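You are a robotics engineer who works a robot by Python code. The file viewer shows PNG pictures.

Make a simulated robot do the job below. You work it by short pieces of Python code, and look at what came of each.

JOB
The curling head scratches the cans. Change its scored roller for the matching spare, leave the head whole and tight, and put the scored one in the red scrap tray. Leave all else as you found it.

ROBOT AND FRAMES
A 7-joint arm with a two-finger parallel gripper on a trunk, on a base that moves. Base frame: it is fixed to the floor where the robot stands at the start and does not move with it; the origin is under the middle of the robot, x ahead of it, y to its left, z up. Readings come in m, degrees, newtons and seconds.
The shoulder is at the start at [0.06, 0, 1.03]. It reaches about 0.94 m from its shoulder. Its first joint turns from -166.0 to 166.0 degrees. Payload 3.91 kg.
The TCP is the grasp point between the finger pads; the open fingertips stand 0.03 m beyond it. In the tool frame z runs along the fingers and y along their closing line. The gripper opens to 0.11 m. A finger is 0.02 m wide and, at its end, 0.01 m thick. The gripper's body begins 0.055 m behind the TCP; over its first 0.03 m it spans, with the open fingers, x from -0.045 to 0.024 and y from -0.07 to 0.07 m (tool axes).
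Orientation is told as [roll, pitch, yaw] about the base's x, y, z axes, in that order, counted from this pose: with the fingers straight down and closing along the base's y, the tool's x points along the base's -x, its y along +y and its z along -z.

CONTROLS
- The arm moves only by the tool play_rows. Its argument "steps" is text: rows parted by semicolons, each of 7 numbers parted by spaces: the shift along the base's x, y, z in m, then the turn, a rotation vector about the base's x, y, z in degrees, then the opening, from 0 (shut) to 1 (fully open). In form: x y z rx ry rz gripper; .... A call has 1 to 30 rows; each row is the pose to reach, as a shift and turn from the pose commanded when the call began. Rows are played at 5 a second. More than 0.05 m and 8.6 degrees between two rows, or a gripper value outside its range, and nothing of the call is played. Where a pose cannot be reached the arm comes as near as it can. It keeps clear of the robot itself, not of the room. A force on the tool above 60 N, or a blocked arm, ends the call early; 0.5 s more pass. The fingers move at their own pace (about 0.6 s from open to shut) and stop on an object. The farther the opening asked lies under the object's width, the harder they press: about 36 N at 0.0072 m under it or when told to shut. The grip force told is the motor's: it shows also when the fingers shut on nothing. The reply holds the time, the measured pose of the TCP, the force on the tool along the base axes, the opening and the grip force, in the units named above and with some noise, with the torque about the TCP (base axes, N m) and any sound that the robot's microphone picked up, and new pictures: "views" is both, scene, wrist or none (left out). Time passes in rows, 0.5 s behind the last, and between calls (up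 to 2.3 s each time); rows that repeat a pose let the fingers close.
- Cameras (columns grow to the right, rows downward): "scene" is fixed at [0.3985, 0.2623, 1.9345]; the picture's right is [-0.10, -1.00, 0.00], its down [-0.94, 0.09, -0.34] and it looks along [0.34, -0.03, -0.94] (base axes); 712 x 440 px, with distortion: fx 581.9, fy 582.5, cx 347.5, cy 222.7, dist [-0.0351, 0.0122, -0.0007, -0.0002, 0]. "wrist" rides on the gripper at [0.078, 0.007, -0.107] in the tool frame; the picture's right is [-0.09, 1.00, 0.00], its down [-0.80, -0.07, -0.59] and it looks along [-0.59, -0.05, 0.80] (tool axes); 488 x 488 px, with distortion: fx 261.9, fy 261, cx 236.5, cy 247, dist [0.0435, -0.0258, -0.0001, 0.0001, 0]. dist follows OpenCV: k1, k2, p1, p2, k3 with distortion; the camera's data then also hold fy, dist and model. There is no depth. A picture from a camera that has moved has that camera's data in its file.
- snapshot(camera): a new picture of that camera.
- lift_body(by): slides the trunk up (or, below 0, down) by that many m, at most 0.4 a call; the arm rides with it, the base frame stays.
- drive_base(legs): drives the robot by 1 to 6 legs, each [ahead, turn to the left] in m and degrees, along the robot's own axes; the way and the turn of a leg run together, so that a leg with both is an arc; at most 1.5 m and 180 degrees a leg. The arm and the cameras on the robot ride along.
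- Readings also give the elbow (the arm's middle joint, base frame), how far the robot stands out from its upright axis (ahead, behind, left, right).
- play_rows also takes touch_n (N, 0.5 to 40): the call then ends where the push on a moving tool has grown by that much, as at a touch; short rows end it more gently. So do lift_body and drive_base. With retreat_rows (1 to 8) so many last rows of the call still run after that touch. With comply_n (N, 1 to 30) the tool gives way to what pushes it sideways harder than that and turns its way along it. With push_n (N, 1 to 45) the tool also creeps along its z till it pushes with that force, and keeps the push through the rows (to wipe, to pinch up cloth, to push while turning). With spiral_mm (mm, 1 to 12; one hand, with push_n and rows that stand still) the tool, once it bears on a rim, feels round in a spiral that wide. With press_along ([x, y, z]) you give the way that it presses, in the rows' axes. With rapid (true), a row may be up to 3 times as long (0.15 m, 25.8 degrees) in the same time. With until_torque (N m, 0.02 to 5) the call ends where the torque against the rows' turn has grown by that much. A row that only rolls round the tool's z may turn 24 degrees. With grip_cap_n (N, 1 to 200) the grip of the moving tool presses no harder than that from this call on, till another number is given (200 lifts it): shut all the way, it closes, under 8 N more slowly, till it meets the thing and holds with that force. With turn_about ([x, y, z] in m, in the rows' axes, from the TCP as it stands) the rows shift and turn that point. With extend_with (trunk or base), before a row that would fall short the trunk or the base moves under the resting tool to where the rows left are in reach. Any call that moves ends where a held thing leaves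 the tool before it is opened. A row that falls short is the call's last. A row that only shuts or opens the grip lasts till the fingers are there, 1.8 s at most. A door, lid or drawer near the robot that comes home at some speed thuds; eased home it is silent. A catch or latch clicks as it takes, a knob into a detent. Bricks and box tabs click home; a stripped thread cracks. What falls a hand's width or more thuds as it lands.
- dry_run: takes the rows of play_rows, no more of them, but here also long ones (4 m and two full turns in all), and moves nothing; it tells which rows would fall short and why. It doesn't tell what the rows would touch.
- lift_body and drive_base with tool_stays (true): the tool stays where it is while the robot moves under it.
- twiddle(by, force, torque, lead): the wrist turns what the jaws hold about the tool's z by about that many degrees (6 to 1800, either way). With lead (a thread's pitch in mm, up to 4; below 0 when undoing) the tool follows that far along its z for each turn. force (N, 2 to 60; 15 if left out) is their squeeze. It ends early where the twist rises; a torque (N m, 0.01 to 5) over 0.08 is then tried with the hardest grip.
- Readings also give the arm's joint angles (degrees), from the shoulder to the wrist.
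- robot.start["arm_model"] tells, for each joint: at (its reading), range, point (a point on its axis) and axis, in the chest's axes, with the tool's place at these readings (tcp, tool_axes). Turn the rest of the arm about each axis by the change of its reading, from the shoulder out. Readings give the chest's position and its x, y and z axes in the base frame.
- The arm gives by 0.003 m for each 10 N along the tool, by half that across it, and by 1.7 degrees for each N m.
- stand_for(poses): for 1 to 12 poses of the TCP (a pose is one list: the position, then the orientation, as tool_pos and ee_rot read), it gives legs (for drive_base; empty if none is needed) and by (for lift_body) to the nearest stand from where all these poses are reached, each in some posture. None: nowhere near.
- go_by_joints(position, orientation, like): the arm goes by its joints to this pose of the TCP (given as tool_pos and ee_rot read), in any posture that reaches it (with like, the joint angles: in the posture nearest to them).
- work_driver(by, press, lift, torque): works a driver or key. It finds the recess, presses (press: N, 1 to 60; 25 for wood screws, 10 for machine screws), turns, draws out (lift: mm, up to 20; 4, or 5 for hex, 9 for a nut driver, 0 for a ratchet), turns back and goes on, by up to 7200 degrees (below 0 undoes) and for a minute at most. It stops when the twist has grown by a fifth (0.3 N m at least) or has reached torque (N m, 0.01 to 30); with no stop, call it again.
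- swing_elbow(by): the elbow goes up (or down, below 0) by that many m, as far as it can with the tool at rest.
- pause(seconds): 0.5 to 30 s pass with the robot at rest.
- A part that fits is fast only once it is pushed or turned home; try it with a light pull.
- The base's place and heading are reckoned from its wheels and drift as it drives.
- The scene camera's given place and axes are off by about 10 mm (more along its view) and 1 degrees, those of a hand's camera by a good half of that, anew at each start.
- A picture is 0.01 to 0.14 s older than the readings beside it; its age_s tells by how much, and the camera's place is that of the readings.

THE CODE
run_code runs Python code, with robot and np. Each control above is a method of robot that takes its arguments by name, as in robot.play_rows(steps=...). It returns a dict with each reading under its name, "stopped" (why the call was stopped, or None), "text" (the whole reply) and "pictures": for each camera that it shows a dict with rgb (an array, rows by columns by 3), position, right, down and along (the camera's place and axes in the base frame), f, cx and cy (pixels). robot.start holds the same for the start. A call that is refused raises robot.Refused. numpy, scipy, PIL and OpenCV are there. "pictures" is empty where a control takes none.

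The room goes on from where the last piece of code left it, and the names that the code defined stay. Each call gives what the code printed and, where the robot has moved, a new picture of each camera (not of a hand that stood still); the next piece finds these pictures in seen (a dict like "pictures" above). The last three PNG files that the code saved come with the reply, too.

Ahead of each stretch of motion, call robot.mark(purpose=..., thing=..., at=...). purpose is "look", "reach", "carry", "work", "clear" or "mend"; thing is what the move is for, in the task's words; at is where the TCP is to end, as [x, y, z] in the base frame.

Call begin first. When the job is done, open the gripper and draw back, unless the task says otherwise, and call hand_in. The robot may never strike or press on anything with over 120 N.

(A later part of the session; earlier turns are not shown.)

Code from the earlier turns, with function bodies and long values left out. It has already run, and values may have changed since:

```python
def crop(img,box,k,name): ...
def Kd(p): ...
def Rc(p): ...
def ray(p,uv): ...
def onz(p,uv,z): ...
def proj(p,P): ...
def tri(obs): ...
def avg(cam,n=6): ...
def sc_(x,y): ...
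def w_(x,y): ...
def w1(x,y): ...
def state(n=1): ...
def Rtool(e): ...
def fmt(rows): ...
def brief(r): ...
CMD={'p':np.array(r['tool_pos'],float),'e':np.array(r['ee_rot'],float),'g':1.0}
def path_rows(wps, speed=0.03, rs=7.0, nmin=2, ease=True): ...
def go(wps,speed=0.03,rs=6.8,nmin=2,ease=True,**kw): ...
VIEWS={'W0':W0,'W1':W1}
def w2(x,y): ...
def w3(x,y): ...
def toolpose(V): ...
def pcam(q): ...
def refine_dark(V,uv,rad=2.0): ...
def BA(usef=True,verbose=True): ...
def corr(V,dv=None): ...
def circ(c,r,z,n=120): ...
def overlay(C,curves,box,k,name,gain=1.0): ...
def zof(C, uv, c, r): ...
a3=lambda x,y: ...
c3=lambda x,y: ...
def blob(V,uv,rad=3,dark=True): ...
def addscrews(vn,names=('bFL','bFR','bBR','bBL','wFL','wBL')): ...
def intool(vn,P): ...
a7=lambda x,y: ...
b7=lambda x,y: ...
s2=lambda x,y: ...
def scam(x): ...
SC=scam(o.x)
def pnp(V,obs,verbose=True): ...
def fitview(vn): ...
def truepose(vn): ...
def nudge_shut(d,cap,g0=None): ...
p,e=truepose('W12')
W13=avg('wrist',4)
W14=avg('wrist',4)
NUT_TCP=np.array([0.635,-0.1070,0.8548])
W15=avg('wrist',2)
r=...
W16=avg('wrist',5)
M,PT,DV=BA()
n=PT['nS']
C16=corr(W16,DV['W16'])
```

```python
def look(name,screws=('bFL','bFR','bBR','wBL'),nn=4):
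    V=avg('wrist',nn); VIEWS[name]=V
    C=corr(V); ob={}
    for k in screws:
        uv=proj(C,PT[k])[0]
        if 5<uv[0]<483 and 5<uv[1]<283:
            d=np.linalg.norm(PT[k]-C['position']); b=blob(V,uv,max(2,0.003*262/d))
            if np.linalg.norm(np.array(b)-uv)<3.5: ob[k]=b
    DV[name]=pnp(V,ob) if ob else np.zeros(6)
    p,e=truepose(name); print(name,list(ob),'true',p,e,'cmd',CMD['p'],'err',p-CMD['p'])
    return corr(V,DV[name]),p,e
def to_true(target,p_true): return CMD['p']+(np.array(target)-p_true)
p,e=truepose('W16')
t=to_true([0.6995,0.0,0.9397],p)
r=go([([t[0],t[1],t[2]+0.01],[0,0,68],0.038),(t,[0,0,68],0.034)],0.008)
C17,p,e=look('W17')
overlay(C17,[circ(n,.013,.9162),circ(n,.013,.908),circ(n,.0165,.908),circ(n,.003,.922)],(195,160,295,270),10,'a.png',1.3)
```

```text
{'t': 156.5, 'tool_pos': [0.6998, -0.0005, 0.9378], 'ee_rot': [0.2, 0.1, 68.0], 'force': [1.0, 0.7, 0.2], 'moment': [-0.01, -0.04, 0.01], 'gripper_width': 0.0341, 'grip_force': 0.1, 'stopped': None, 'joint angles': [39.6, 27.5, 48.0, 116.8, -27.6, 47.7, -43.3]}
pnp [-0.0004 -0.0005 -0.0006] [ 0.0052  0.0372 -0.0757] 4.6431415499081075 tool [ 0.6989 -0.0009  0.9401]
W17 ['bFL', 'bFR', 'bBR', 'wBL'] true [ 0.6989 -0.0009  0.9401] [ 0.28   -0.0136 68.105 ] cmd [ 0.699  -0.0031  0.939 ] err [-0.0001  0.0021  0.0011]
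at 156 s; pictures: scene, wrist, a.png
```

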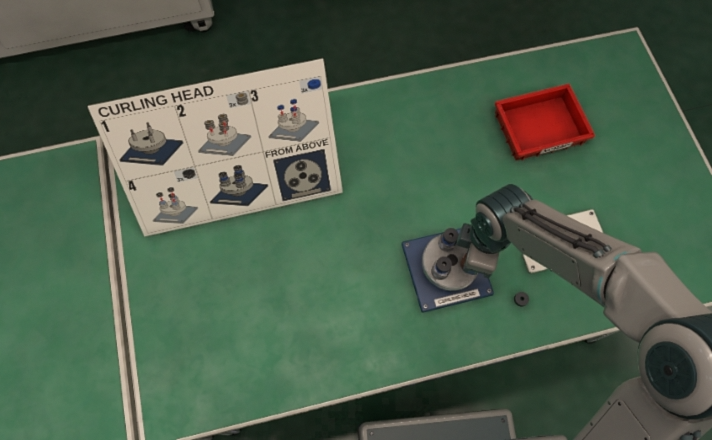

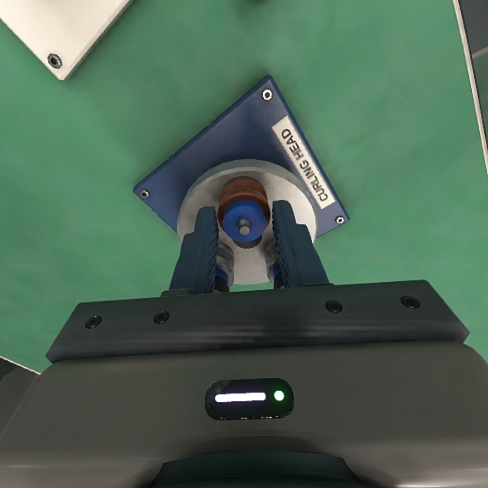

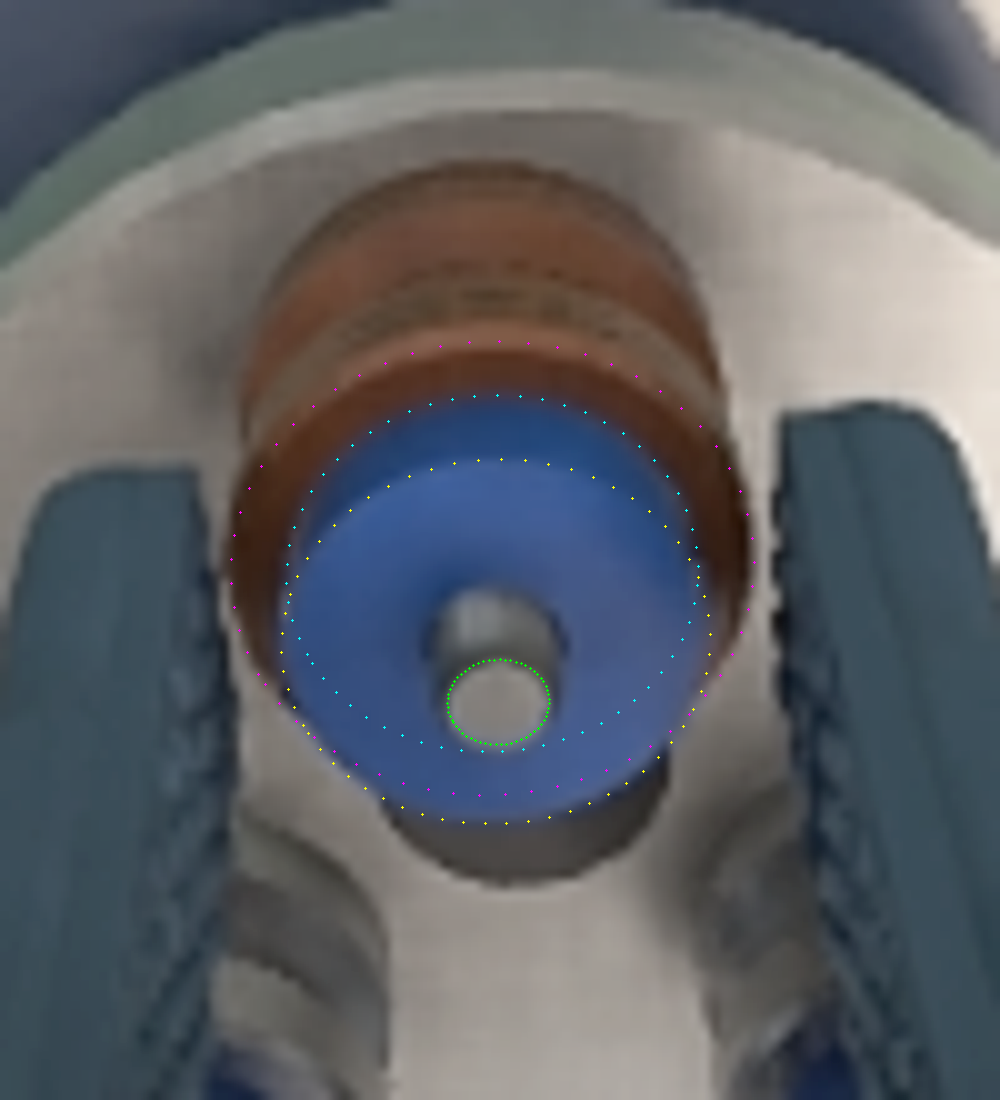

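```python
r=nudge_shut([0.0005,0.0008,0],18,0.030)
C18,p,e=look('W18'); SP_GRIP=p.copy()
robot.mark(purpose="carry",thing="blue spacer",at=[0.64,-0.175,0.853])
r=go([(CMD['p']+[0,0,0.024],CMD['e'],0)],0.006,touch_n=10)
C19,p,e=look('W19')
overlay(C18,[circ(n,.013,.9162),circ(n,.013,.908)],(195,160,295,270),8,'a.png',1.3)
overlay(C19,[circ(n,.0165,.908)],(195,150,295,270),8,'b.png',1.3)
```

```text
{'t': 157.2, 'tool_pos': [0.6999, -0.0, 0.9378], 'ee_rot': [0.2, 0.1, 68.0], 'force': [1.0, -0.3, -0.1], 'moment': [-0.04, -0.04, -0.01], 'gripper_width': 0.0251, 'grip_force': 15.8, 'stopped': None, 'joint angles': [39.5, 27.4, 48.0, 116.8, -27.6, 47.7, -43.1]}
pnp [-0.0005 -0.0004 -0.0006] [-0.0309  0.0392 -0.0444] 4.004976784263715 tool [ 0.699  -0.0004  0.9401]
W18 ['bFL', 'bFR', 'bBR', 'wBL'] true [ 0.699  -0.0004  0.9401] [ 0.225   0.061  68.1222] cmd [ 0.6995 -0.0023  0.939 ] err [-0.0006  0.0019  0.0011]
{'t': 158.8, 'tool_pos': [0.7003, -0.0017, 0.9642], 'ee_rot': [0.2, 0.1, 68.0], 'force': [0.2, 0.1, 0.2], 'moment': [0.02, -0.04, -0.01], 'gripper_width': 0.0251, 'grip_force': 15.8, 'stopped': None, 'joint angles': [41.4, 25.1, 49.9, 115.5, -24.8, 50.7, -45.7]}
pnp [-0.0001  0.0006 -0.001 ] [ 0.0586  0.031  -0.0767] 6.758986979253258 tool [ 0.6991 -0.0017  0.964 ]
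W19 ['bFL', 'bFR', 'bBR', 'wBL'] true [ 0.6991 -0.0017  0.964 ] [ 0.2765  0.0715 68.1102] cmd [ 0.6995 -0.0023  0.963 ] err [-0.0004  0.0006  0.001 ]
at 159 s; pictures: scene, wrist, a.png, b.png
```

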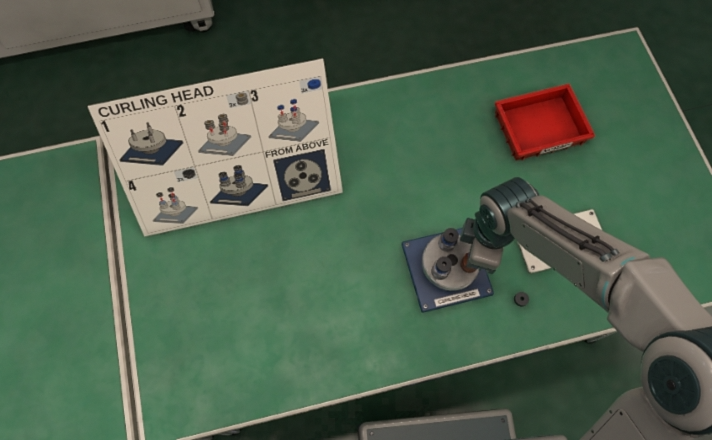

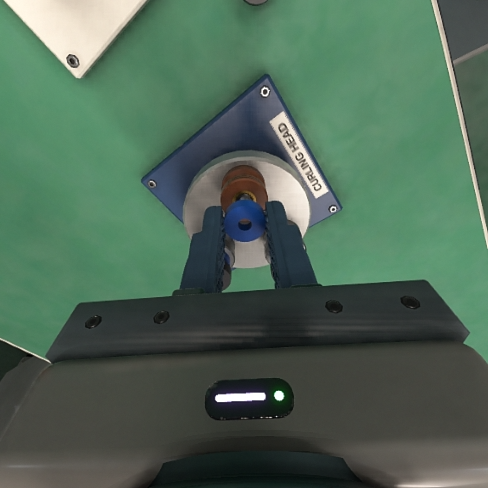

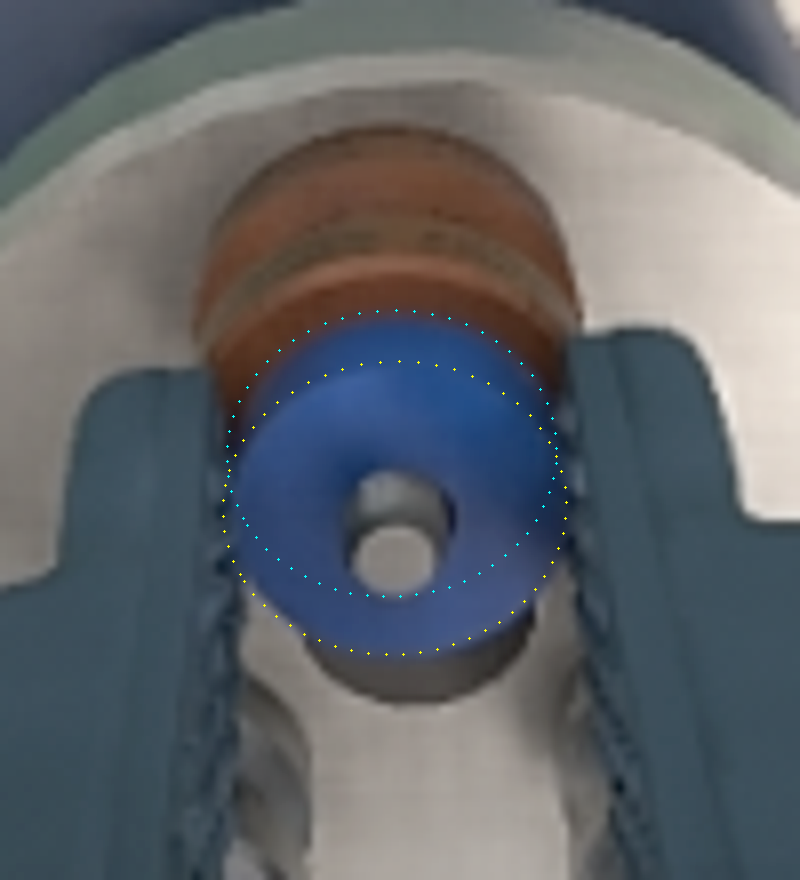

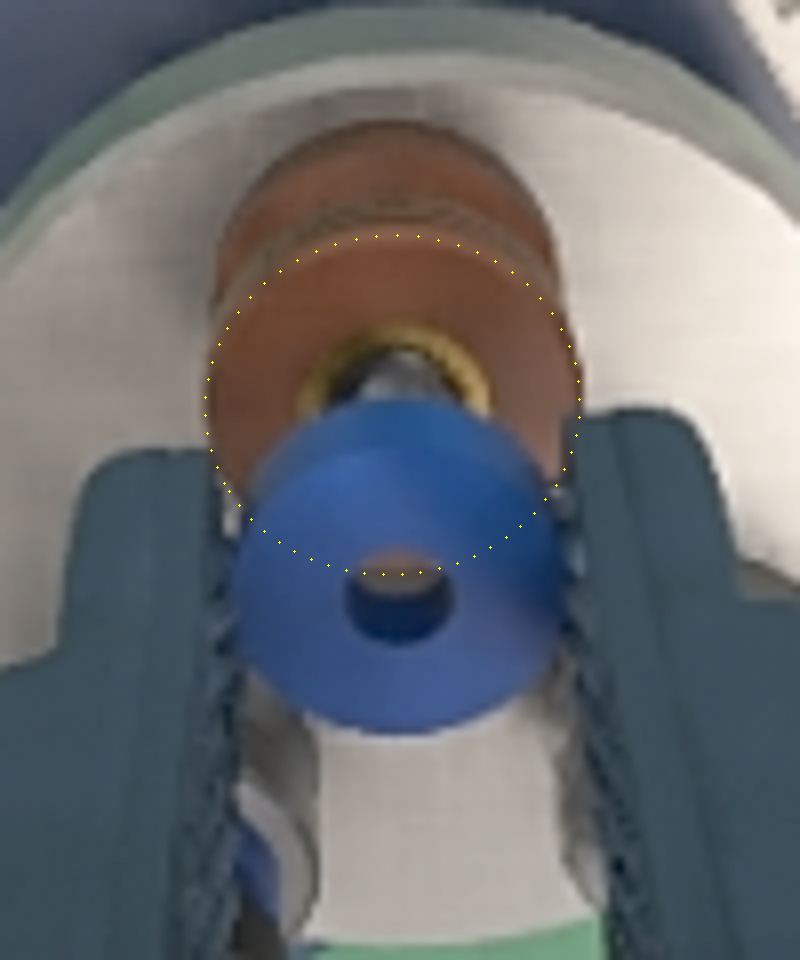

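```python
r=go([([0.692,-0.02,0.974],[0,0,68],0),([0.66,-0.11,0.955],[0,0,68],0),([0.645,-0.16,0.90],[0,0,68],0),([0.644,-0.165,0.860],[0,0,68],0)],0.03)
if not r['stopped']:
    r=go([(CMD['p']+[0,0,-0.012],CMD['e'],0)],0.003,ease=False,touch_n=3)
    print(r['text'])
W20=avg('wrist',4); VIEWS['W20']=W20; print(truepose('W20'))
crop(W20['rgb'],(195,160,295,270),8,'a.png')
```

```text
{'t': 161.3, 'tool_pos': [0.6462, -0.1633, 0.8607], 'ee_rot': [0.2, 0.1, 68.0], 'force': [-0.2, -0.6, -0.1], 'moment': [-0.03, -0.02, 0.0], 'gripper_width': 0.0251, 'grip_force': 15.5, 'stopped': None, 'joint angles': [55.6, 32.8, 38.3, 123.4, -35.6, 35.4, -59.3]}
{'t': 163.0, 'tool_pos': [0.6437, -0.1631, 0.8498], 'ee_rot': [0.2, 0.1, 68.0], 'force': [0.1, 0.2, 0.3], 'moment': [0.0, 0.01, -0.01], 'gripper_width': 0.0251, 'grip_force': 15.7, 'stopped': "stopped in row 5: the force on the tool changed by as much as was asked; the commanded pose now lies on the row's line, as far along as the tool got", 'joint angles': [54.4, 33.8, 36.9, 123.7, -36.9, 34.0, -58.3]}
t: 163.0
tool_pos: [0.6437, -0.1631, 0.8498]
ee_rot: [0.2, 0.1, 68.0]
force: [0.1, 0.2, 0.3]
moment: [0.0, 0.01, -0.01]
gripper_width: 0.0251
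grip_force: 15.7
joint angles: [54.4, 33.8, 36.9, 123.7, -36.9, 34.0, -58.3]
elbow: [0.4249, -0.1772, 1.3306]
joints allow a turn about the tool's z of: [320.0, -140.0]
trunk travel left (down, up): [-0.476, 0.134]
robot x, y, heading: [0.2106, 0.0009, 0.5]
stands out: [0.497, 0.25, 0.258, 0.262]
chest position: [0.2073, 0.0002, 1.0297]
chest axes: [[1.0, 0.0062, 0.0], [-0.0062, 1.0, 0.0], [0.0, 0.0, 1.0]]
stopped in row 5: the force on the tool changed by as much as was asked; the commanded pose now lies on the row's line, as far along as the tool got
(array([ 0.6452, -0.1639,  0.8501]), array([ 0.1714,  0.1243, 68.1142]))
at 163 s; pictures: scene, wrist, a.png
```

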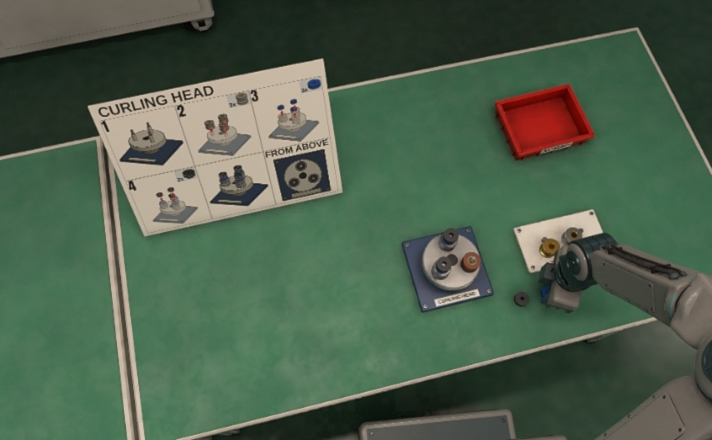

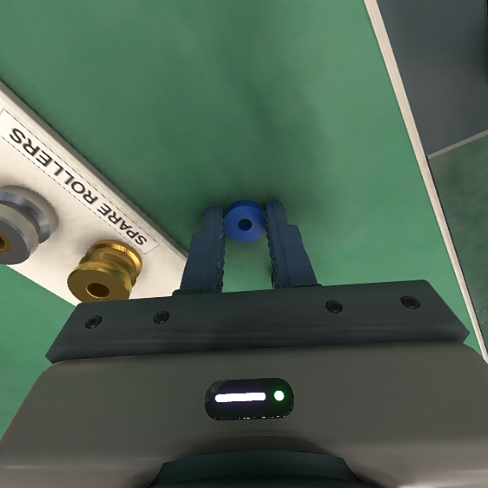

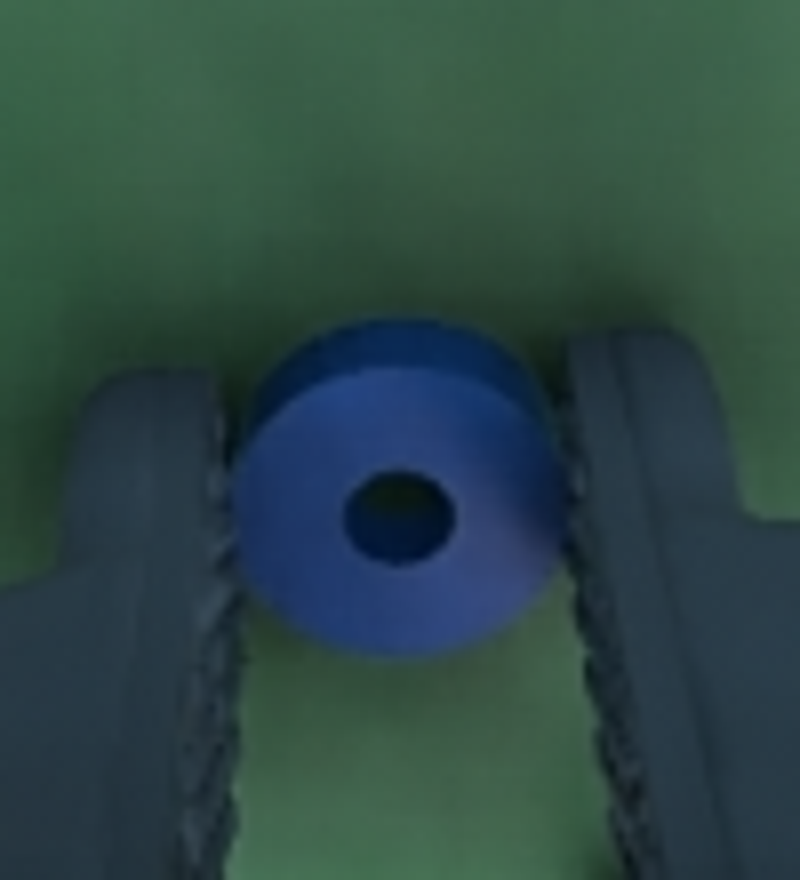

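```python
SP_TCP=np.array([0.6447,-0.1636,0.8500]); CMD['p']=np.array([0.644,-0.165,0.8495])
robot.mark(purpose="clear",thing="blue spacer",at=[0.644,-0.165,0.895])
r=robot.play_rows(steps=fmt([[0,0,0,0,0,0,0.037/.11]])); CMD['g']=0.037/.11
W21=avg('wrist',2); VIEWS['W21']=W21; print(blob(W20,(245,225),9),blob(W21,(245,225),9))
robot.mark(purpose="reach",thing="scored roller",at=[0.6995,0.0,0.917])
r=go([([0.644,-0.165,0.895],[0,0,68],0.038),([0.66,-0.12,0.955],[0,0,68],0.042),([0.688,-0.035,0.978],[0,0,68],0.046),([0.698,-0.005,0.968],[0,0,68],0.046),([0.6995,-0.002,0.948],[0,0,68],0.046)],0.03)
C22,p,e=look('W22',nn=6)
overlay(C22,[circ(n,.0165,.908),circ(n,.006,.908),circ(n,.003,.922)],(195,150,295,260),11,'a.png',1.3)
overlay(C22,[],(195,150,295,260),11,'b.png',1.3)
```

```text
(np.float64(244.73848719442984), np.float64(224.1207684415578)) (np.float64(245.17333067401248), np.float64(223.62314668518246))
{'t': 166.5, 'tool_pos': [0.6989, 0.0001, 0.9482], 'ee_rot': [0.1, 0.2, 68.0], 'force': [0.2, 0.0, -0.4], 'moment': [0.01, -0.02, 0.02], 'gripper_width': 0.0453, 'grip_force': 0.0, 'stopped': None, 'joint angles': [39.6, 26.4, 48.1, 116.2, -26.3, 48.8, -44.3]}
pnp [-0.0003 -0.0007 -0.0004] [-0.0015  0.0527 -0.1545] 6.089330155161227 tool [ 0.6995 -0.0002  0.9485]
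W22 ['bFL', 'bFR', 'bBR', 'wBL'] true [ 0.6995 -0.0002  0.9485] [ 0.1339  0.2102 68.1671] cmd [ 0.6995 -0.002   0.948 ] err [0.     0.0018 0.0005]
at 167 s; pictures: scene, wrist, a.png, b.png
```

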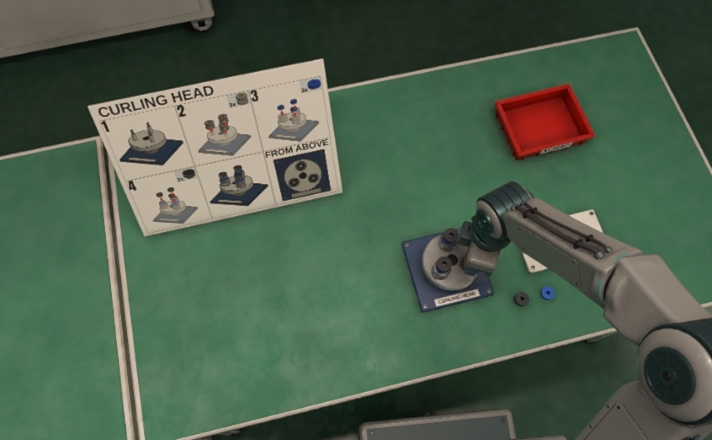

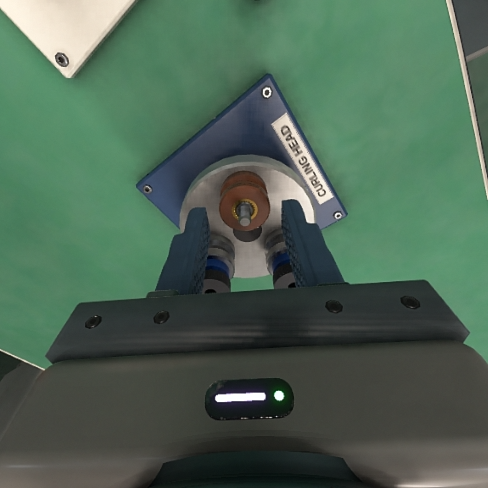

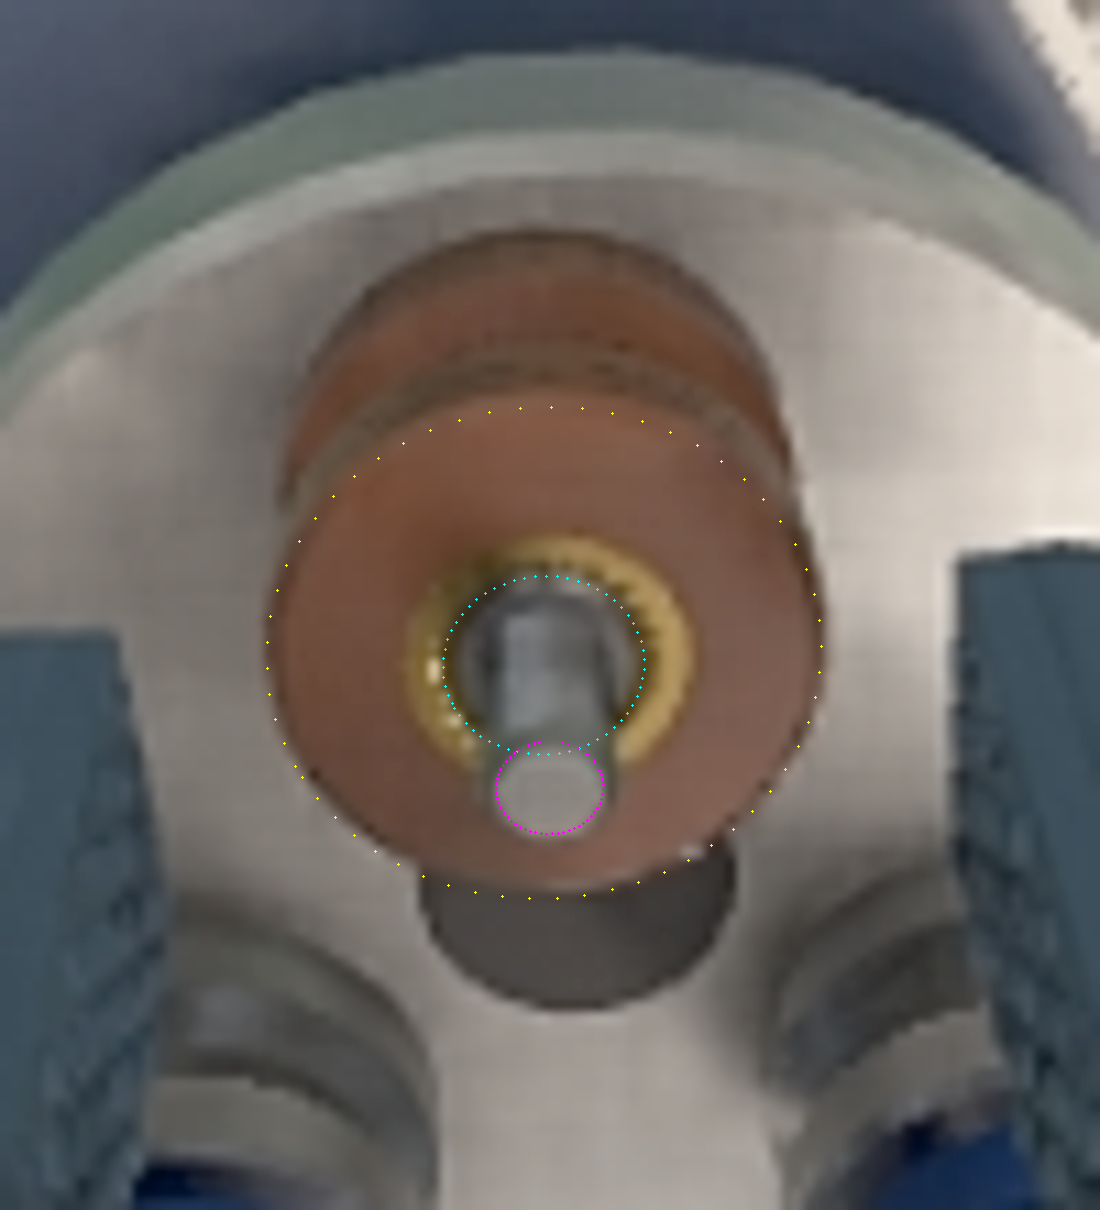

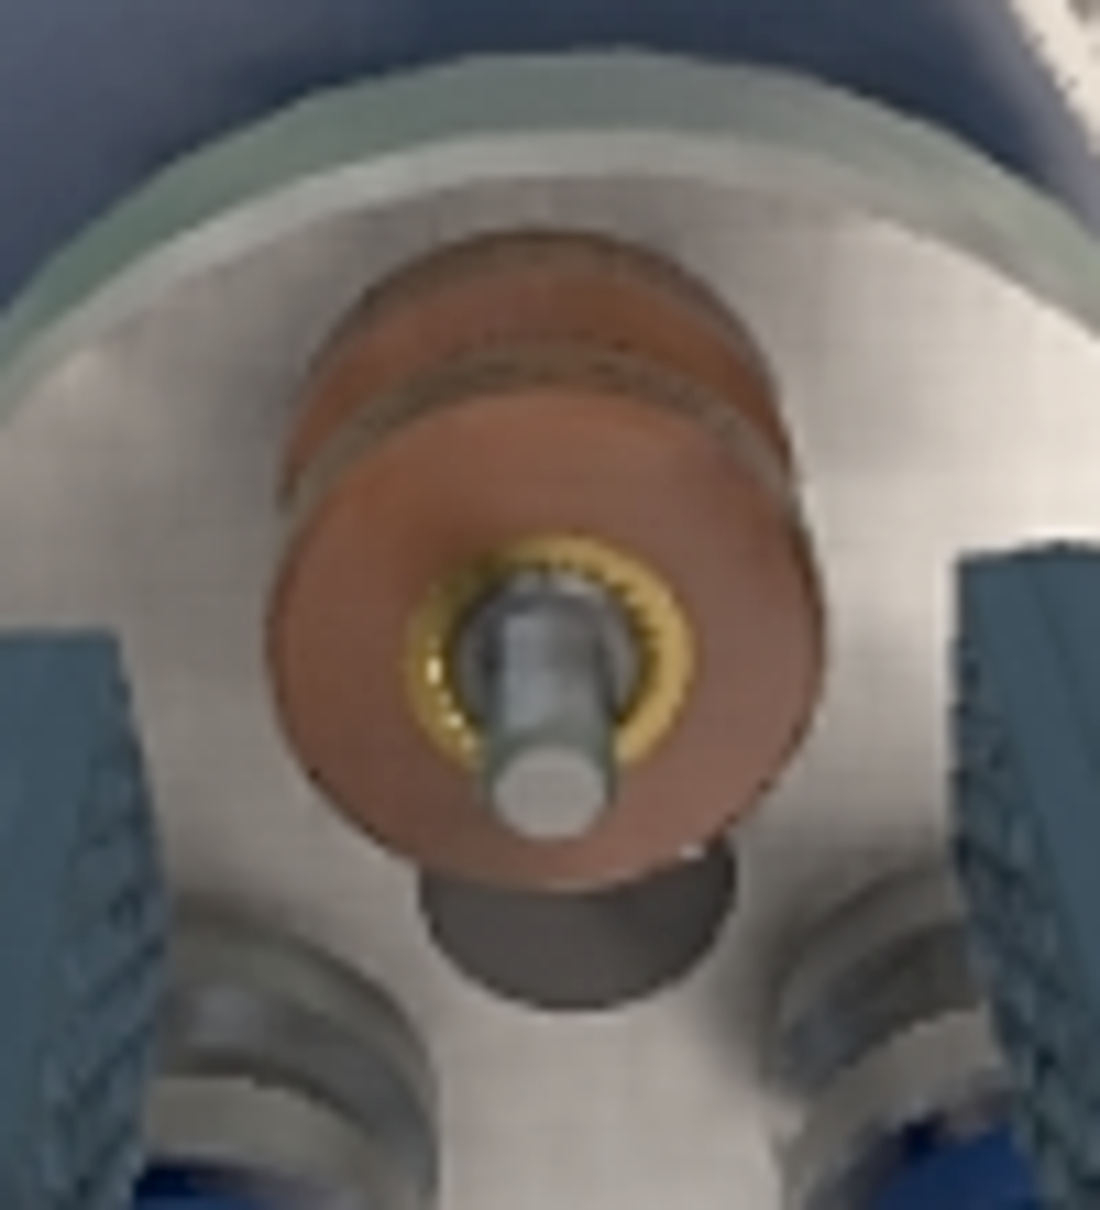

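```python
r=go([(CMD['p']+[0.0002,0.0002,-0.0315],CMD['e'],0.041)],0.012)
C23,p,e=look('W23')
d=np.array([n[0]-p[0],n[1]-p[1],0]); print(d)
if np.linalg.norm(d)<0.003:
    r=nudge_shut(d if np.linalg.norm(d)>0.0007 else [0,0,0],22,0.037)
    C24,p,e=look('W24'); RO_GRIP=p.copy()
    overlay(C24,[circ(n,.0165,.908),circ(n,.003,.922)],(195,170,295,290),9,'a.png',1.3)
```

```text
{'t': 168.1, 'tool_pos': [0.7003, -0.0006, 0.9184], 'ee_rot': [0.2, 0.2, 68.2], 'force': [0.0, 0.7, -0.4], 'moment': [-0.04, 0.0, 0.01], 'gripper_width': 0.0409, 'grip_force': 0.0, 'stopped': None, 'joint angles': [37.2, 29.3, 45.1, 117.8, -29.6, 44.8, -41.8]}
pnp [-0.0009 -0.0001  0.0002] [ 0.0353  0.0532 -0.0926] 4.343492197455817 tool [ 0.6992 -0.0012  0.9177]
W23 ['bFL', 'bFR', 'bBR', 'wBL'] true [ 0.6992 -0.0012  0.9177] [ 0.2432  0.1865 68.1708] cmd [ 0.6997 -0.0018  0.9165] err [-0.0005  0.0006  0.0012]
[0.0003 0.0011 0.    ]
{'t': 169.0, 'tool_pos': [0.7016, -0.0003, 0.9188], 'ee_rot': [0.0, 0.2, 68.2], 'force': [-1.2, -0.7, -0.2], 'moment': [0.0, 0.01, -0.01], 'gripper_width': 0.0335, 'grip_force': 20.9, 'stopped': None, 'joint angles': [36.8, 29.4, 45.0, 117.6, -29.6, 44.9, -41.5]}
pnp [-0.0004 -0.0013 -0.0011] [-0.0115  0.0373 -0.0159] 9.85770419532111 tool [0.6999 0.0006 0.9179]
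W24 ['bFL', 'bFR', 'bBR', 'wBL'] true [0.6999 0.0006 0.9179] [ 0.2006  0.2545 68.0912] cmd [ 0.7    -0.0007  0.9165] err [-0.0001  0.0013  0.0014]
at 169 s; pictures: scene, wrist, a.png
```

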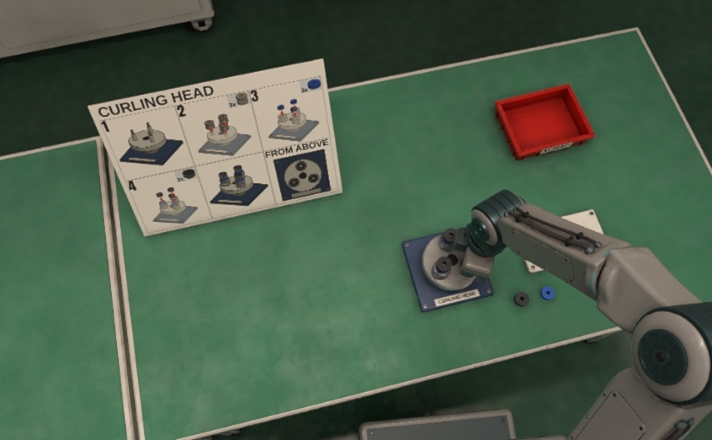

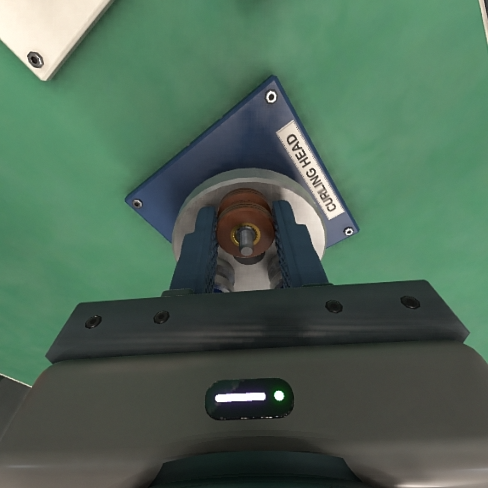

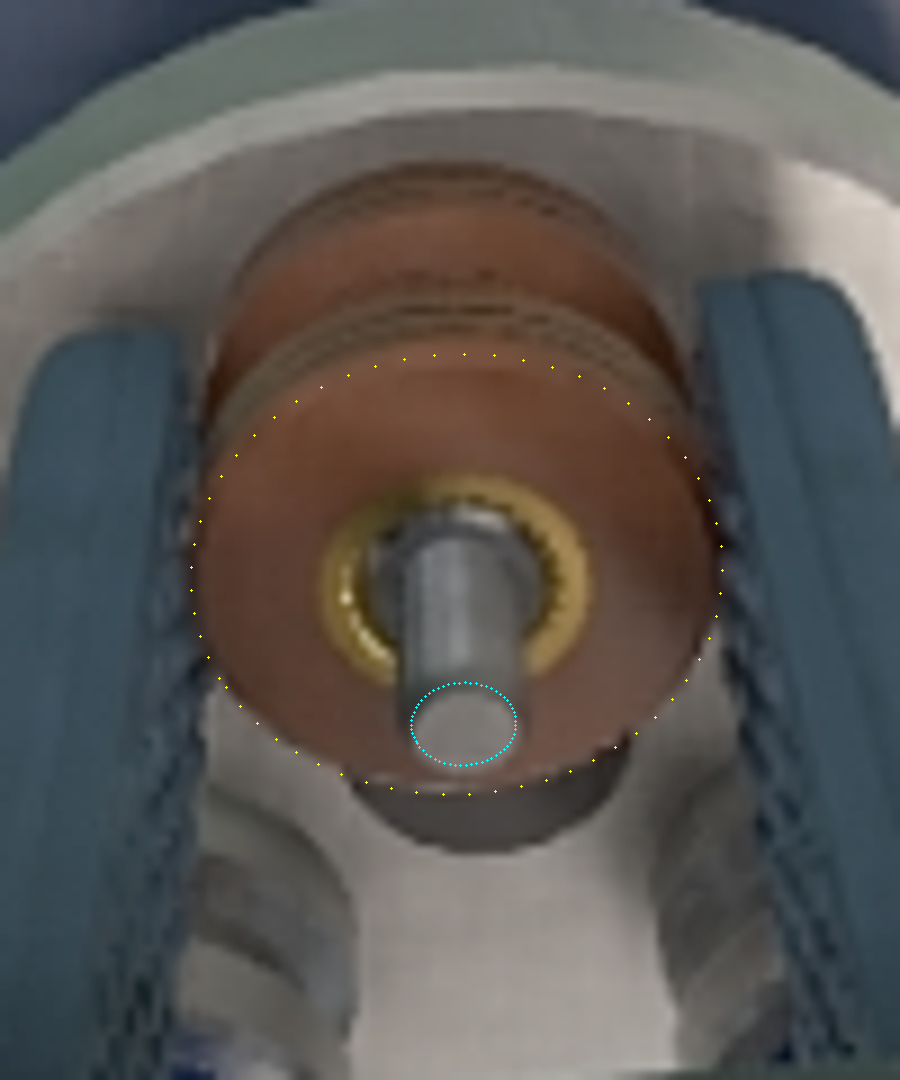

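```python
robot.mark(purpose="carry",thing="scored roller",at=[0.995,-0.212,0.86])
r=go([(CMD['p']+[0,0.0003,0.056],CMD['e'],0)],0.006,touch_n=14)
C25,p,e=look('W25')
overlay(C25,[circ(n,.006,.908),circ(n,.003,.922)],(185,130,305,280),7,'a.png',1.3)
for tgt,yaw in (([0.99,-0.21],15),([1.005,-0.215],68),([0.98,-0.2],15)):
    wps=[([0.74,-0.05,0.985],[0,0,68+(yaw-68)*.2],0),([tgt[0]-0.06,tgt[1]+0.03,0.95],[0,0,68+(yaw-68)*.85],0),([tgt[0],tgt[1],0.915],[0,0,yaw],0),([tgt[0],tgt[1],0.855],[0,0,yaw],0)]
    rows,*_=path_rows(wps,0.035,8); print(tgt,len(rows),robot.dry_run(steps=fmt(rows))['text'])
```

```text
{'t': 172.0, 'tool_pos': [0.7011, 0.0012, 0.9733], 'ee_rot': [0.0, 0.2, 68.2], 'force': [0.9, -0.2, -2.3], 'moment': [0.02, -0.02, -0.01], 'gripper_width': 0.0335, 'grip_force': 21.0, 'stopped': None, 'joint angles': [40.7, 23.8, 49.4, 114.7, -23.1, 51.9, -46.8]}
pnp [ 0.0004  0.0003 -0.0003] [ 0.0447 -0.0183 -0.0451] 2.522810581761512 tool [0.7    0.0016 0.973 ]
W25 ['bFL', 'bFR', 'bBR', 'wBL'] true [0.7    0.0016 0.973 ] [ 0.1414  0.2405 68.1209] cmd [ 0.7    -0.0004  0.9725] err [0.     0.002  0.0005]
[0.99, -0.21] 16 would fall short: row 13, 14, 15, 16 (row 13: the arm is stretched; short by 0.024 m and 3.0 degrees; no clear posture reaches the last pose from here; it does with the base 0.1 m ahead and 0.0 to the left; it does with the tool turned by [8.0, -29.0, 0.0] degrees about the base axes; with extend_with the robot looks for a place from which the rows are in reach)
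[1.005, -0.215] 17 would fall short: row 13, 14, 15, 16, 17 (row 13: the arm is stretched; short by 0.02 m and 0.0 degrees; no clear posture reaches the last pose from here; it does with the base 0.1 m ahead and 0.0 to the left; it does with the tool turned by [-11.0, -28.0, 0.0] degrees about the base axes; with extend_with the robot looks for a place from which the rows are in reach)
[0.98, -0.2] 15 would fall short: row 12, 13, 14, 15 (row 12: the arm is stretched; short by 0.006 m and 1.0 degrees; no clear posture reaches the last pose from here; it does with the base 0.1 m ahead and 0.0 to the left; it does with the tool turned by [8.0, -29.0, 0.0] degrees about the base axes; with extend_with the robot looks for a place from which the rows are in reach)
at 172 s; pictures: scene, wrist, a.png
```

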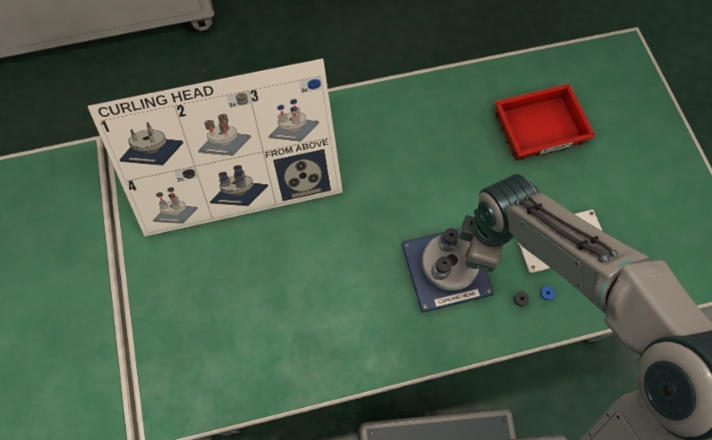

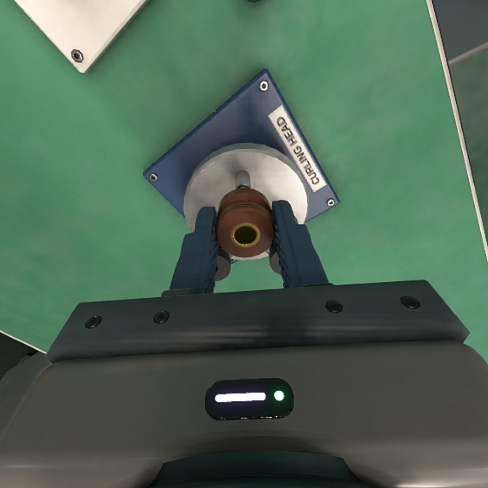

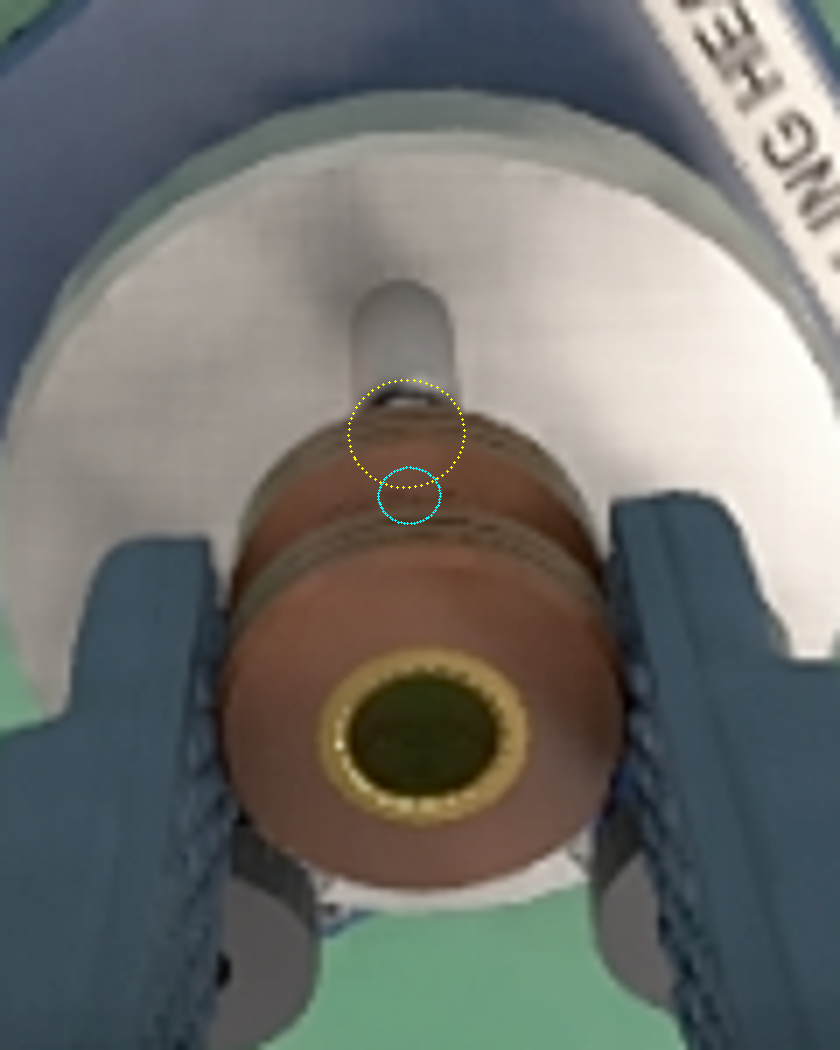

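```python
for pit in (-10,-13,-16,-19):
    wps=[([0.735,-0.05,0.985],[0,-1,58],0),([0.90,-0.17,0.96],[0,pit*.8,20],0),([0.978,-0.21,0.925],[0,pit,8],0),([0.99,-0.215,0.875],[0,pit,8],0)]
    rows,*_=path_rows(wps+[([0.99,-0.215,0.855],[0,pit,8],0)],0.035,8); tx=robot.dry_run(steps=fmt(rows))['text']; print(pit,len(rows),tx)
    if 'every row' in tx: break
pit-=2; print(pit)
wps=[([0.735,-0.05,0.985],[0,-1,58],0),([0.90,-0.17,0.96],[0,pit*.8,20],0),([0.975,-0.209,0.928],[0,pit,8],0)]
robot.mark(purpose="carry",thing="scored roller",at=[0.99,-0.215,0.862])
r=go(wps,0.035,8)
W26=avg('wrist',4); VIEWS['W26']=W26; C26=corr(W26); print(truepose('W26'))
crop(W26['rgb'],(60,60,440,300),3.5,'a.png')
```

```text
-10 16 every row is in reach
-12
{'t': 175.1, 'tool_pos': [0.9746, -0.2081, 0.9315], 'ee_rot': [-0.1, -11.8, 8.2], 'force': [0.1, -0.3, -1.6], 'moment': [0.01, 0.04, -0.01], 'gripper_width': 0.0335, 'grip_force': 20.6, 'stopped': None, 'joint angles': [27.5, 62.9, 26.9, 43.3, -20.7, 66.3, -17.9]}
(array([ 0.9744, -0.2072,  0.9323]), array([ -0.1005, -11.8268,   8.2479]))
at 175 s; pictures: scene, wrist, a.png
```

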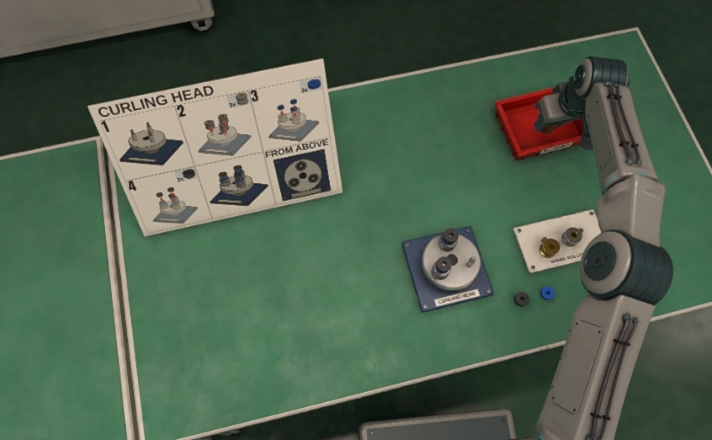

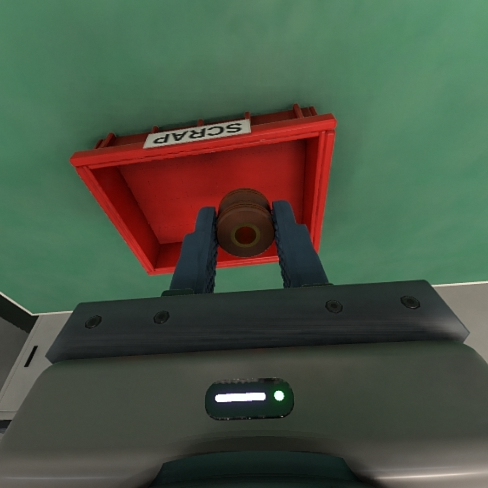

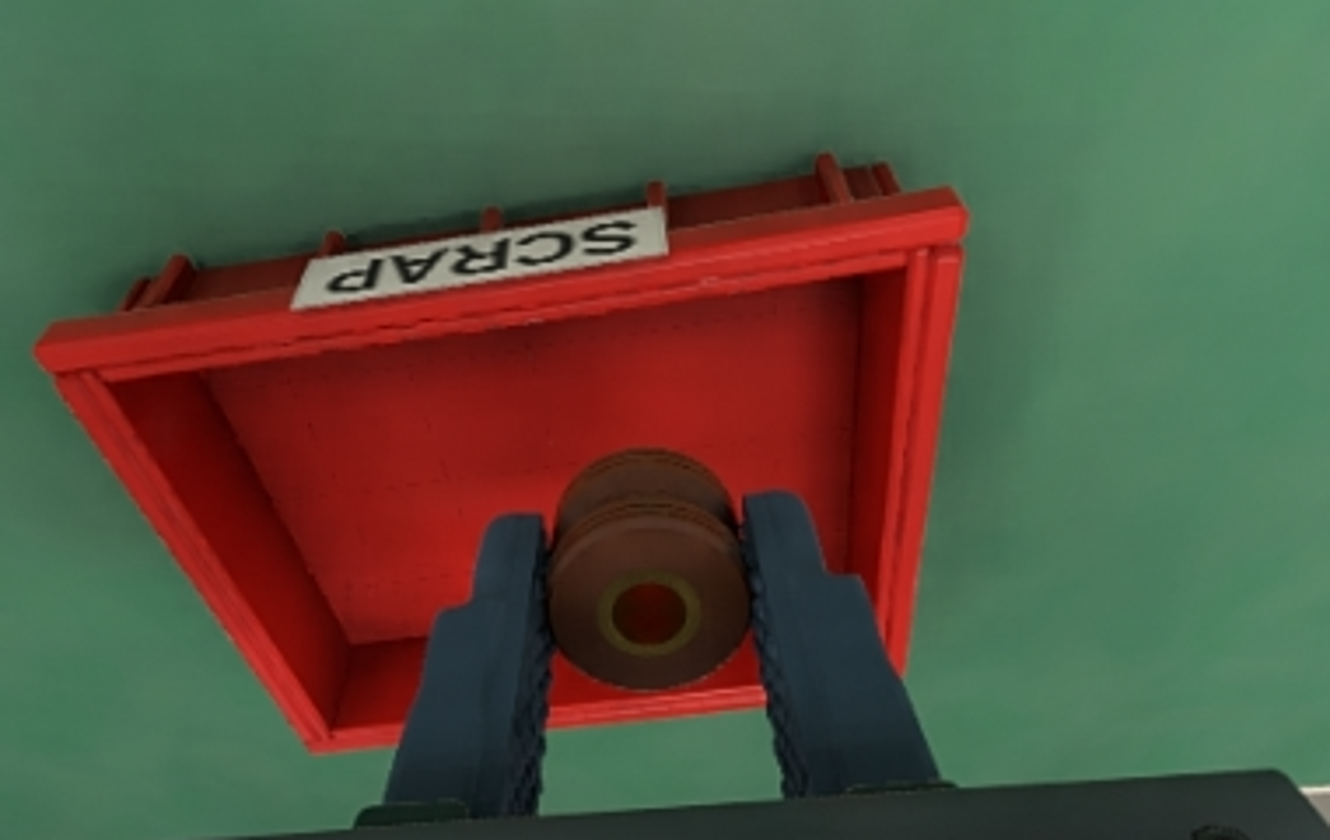

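```python
f=lambda x,y:(60+x/3.5-.5,60+y/3.5-.5); g=lambda x,y:(480+x/8-.5,70+y/8-.5)
for a,b in [((910,265),(332,650)),((103,383),(878,505)),((330,738),(697,145)),((350,643),(655,222))]:
    print(tri([(C26,f(*a)),(SC,g(*b))]))
print([onz(C26,f(*a),.858) for a in [(910,265),(103,383),(330,738)]])
r=go([([0.988,-0.215,0.895],[0,pit,8],0),([0.990,-0.216,0.870],[0,pit,8],0)],0.02)
if not r['stopped']:
    r=go([(CMD['p']+[0,0,-0.018],CMD['e'],0)],0.003,ease=False,touch_n=3)
```

```text
(array([ 0.9467, -0.1578,  0.8558]), [0.002158055655582963, 0.0021580556555829866])
(array([ 0.9553, -0.2934,  0.894 ]), [0.0002757731634666686, 0.00027577316346682833])
(array([ 1.0847, -0.2861,  0.8673]), [0.001839117642128786, 0.0018391176421286245])
(array([ 1.0836, -0.2867,  0.8315]), [0.0018895315595919811, 0.0018895315595921552])
[array([ 0.948 , -0.1582,  0.858 ]), array([ 0.9787, -0.3144,  0.858 ]), array([ 1.0989, -0.2922,  0.858 ])]
{'t': 176.4, 'tool_pos': [0.9919, -0.2159, 0.8721], 'ee_rot': [-0.1, -11.7, 8.2], 'force': [-0.5, 0.8, -2.1], 'moment': [-0.01, 0.04, 0.0], 'gripper_width': 0.0335, 'grip_force': 20.7, 'stopped': None, 'joint angles': [25.6, 71.3, 25.7, 35.1, -21.0, 65.6, -19.9]}
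{'t': 178.0, 'tool_pos': [0.991, -0.2133, 0.8625], 'ee_rot': [-0.1, -11.7, 8.2], 'force': [0.1, 0.0, -1.5], 'moment': [0.02, 0.0, 0.01], 'gripper_width': 0.0335, 'grip_force': 20.6, 'stopped': "stopped in row 5: the force on the tool changed by as much as was asked; the commanded pose now lies on the row's line, as far along as the tool got", 'joint angles': [25.8, 71.3, 25.5, 36.9, -21.0, 64.0, -19.6]}
at 178 s; pictures: scene, wrist
```

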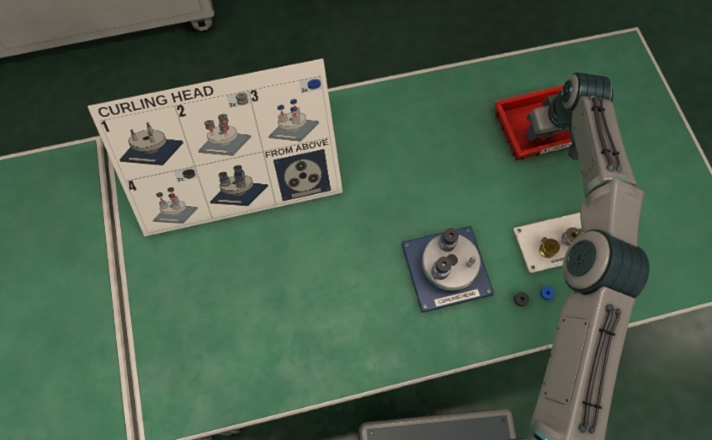

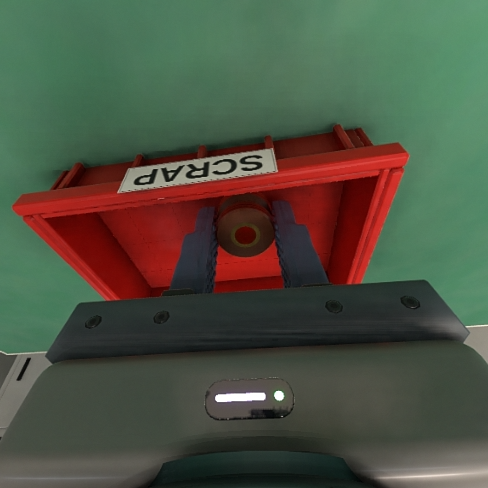

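```python
CMD['p']=np.array([0.990,-0.216,0.8612])
robot.mark(purpose="clear",thing="scored roller",at=[0.975,-0.216,0.925])
r=robot.play_rows(steps=fmt([[0,0,0,0,0,0,0.050/.11]])); CMD['g']=0.050/.11; print(r['text'][-200:])
robot.mark(purpose="reach",thing="matching steel spare roller",at=[0.7506,-0.2283,0.866])
r=go([([0.981,-0.217,0.905],[0,pit,8],0.05),([0.955,-0.218,0.935],[0,pit*.9,18],0.05),([0.85,-0.224,0.945],[0,pit*.4,52],0.048),([0.765,-0.228,0.925],[0,0,80],0.048),([0.7506,-0.2283,0.902],[0,0,86],0.048)],0.035,8.3)
C27,p,e=look('W27',('wFL','wBL','bFR','bBR'),6)
st=PT['steel']
overlay(C27,[circ(st,.017,st[2]),circ(st,.0065,st[2]),circ(st,.017,st[2]-.026)],(175,130,315,270),8,'a.png',1.2)
S2=avg('scene',4); crop(S2['rgb'],(480,70,610,175),6,'b.png')
```

```text
obot x, y, heading: [0.2106, 0.0009, 0.5]
stands out: [0.816, 0.25, 0.258, 0.281]
chest position: [0.2074, 0.0002, 1.0292]
chest axes: [[1.0, 0.0062, -0.0001], [-0.0062, 1.0, 0.0], [0.0001, 0.0, 1.0]]
{'t': 181.9, 'tool_pos': [0.7496, -0.2261, 0.9018], 'ee_rot': [-0.1, 0.2, 86.0], 'force': [0.8, -0.1, -0.5], 'moment': [0.0, -0.01, 0.0], 'gripper_width': 0.0486, 'grip_force': 0.1, 'stopped': None, 'joint angles': [54.4, 42.3, 41.1, 97.7, -33.8, 52.8, -85.3]}
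W27 [] true [ 0.7502 -0.2276  0.9024] [-0.2412  0.1612 86.0498] cmd [ 0.7506 -0.2283  0.902 ] err [-0.0004  0.0007  0.0004]
at 182 s; pictures: scene, wrist, a.png, b.png
```

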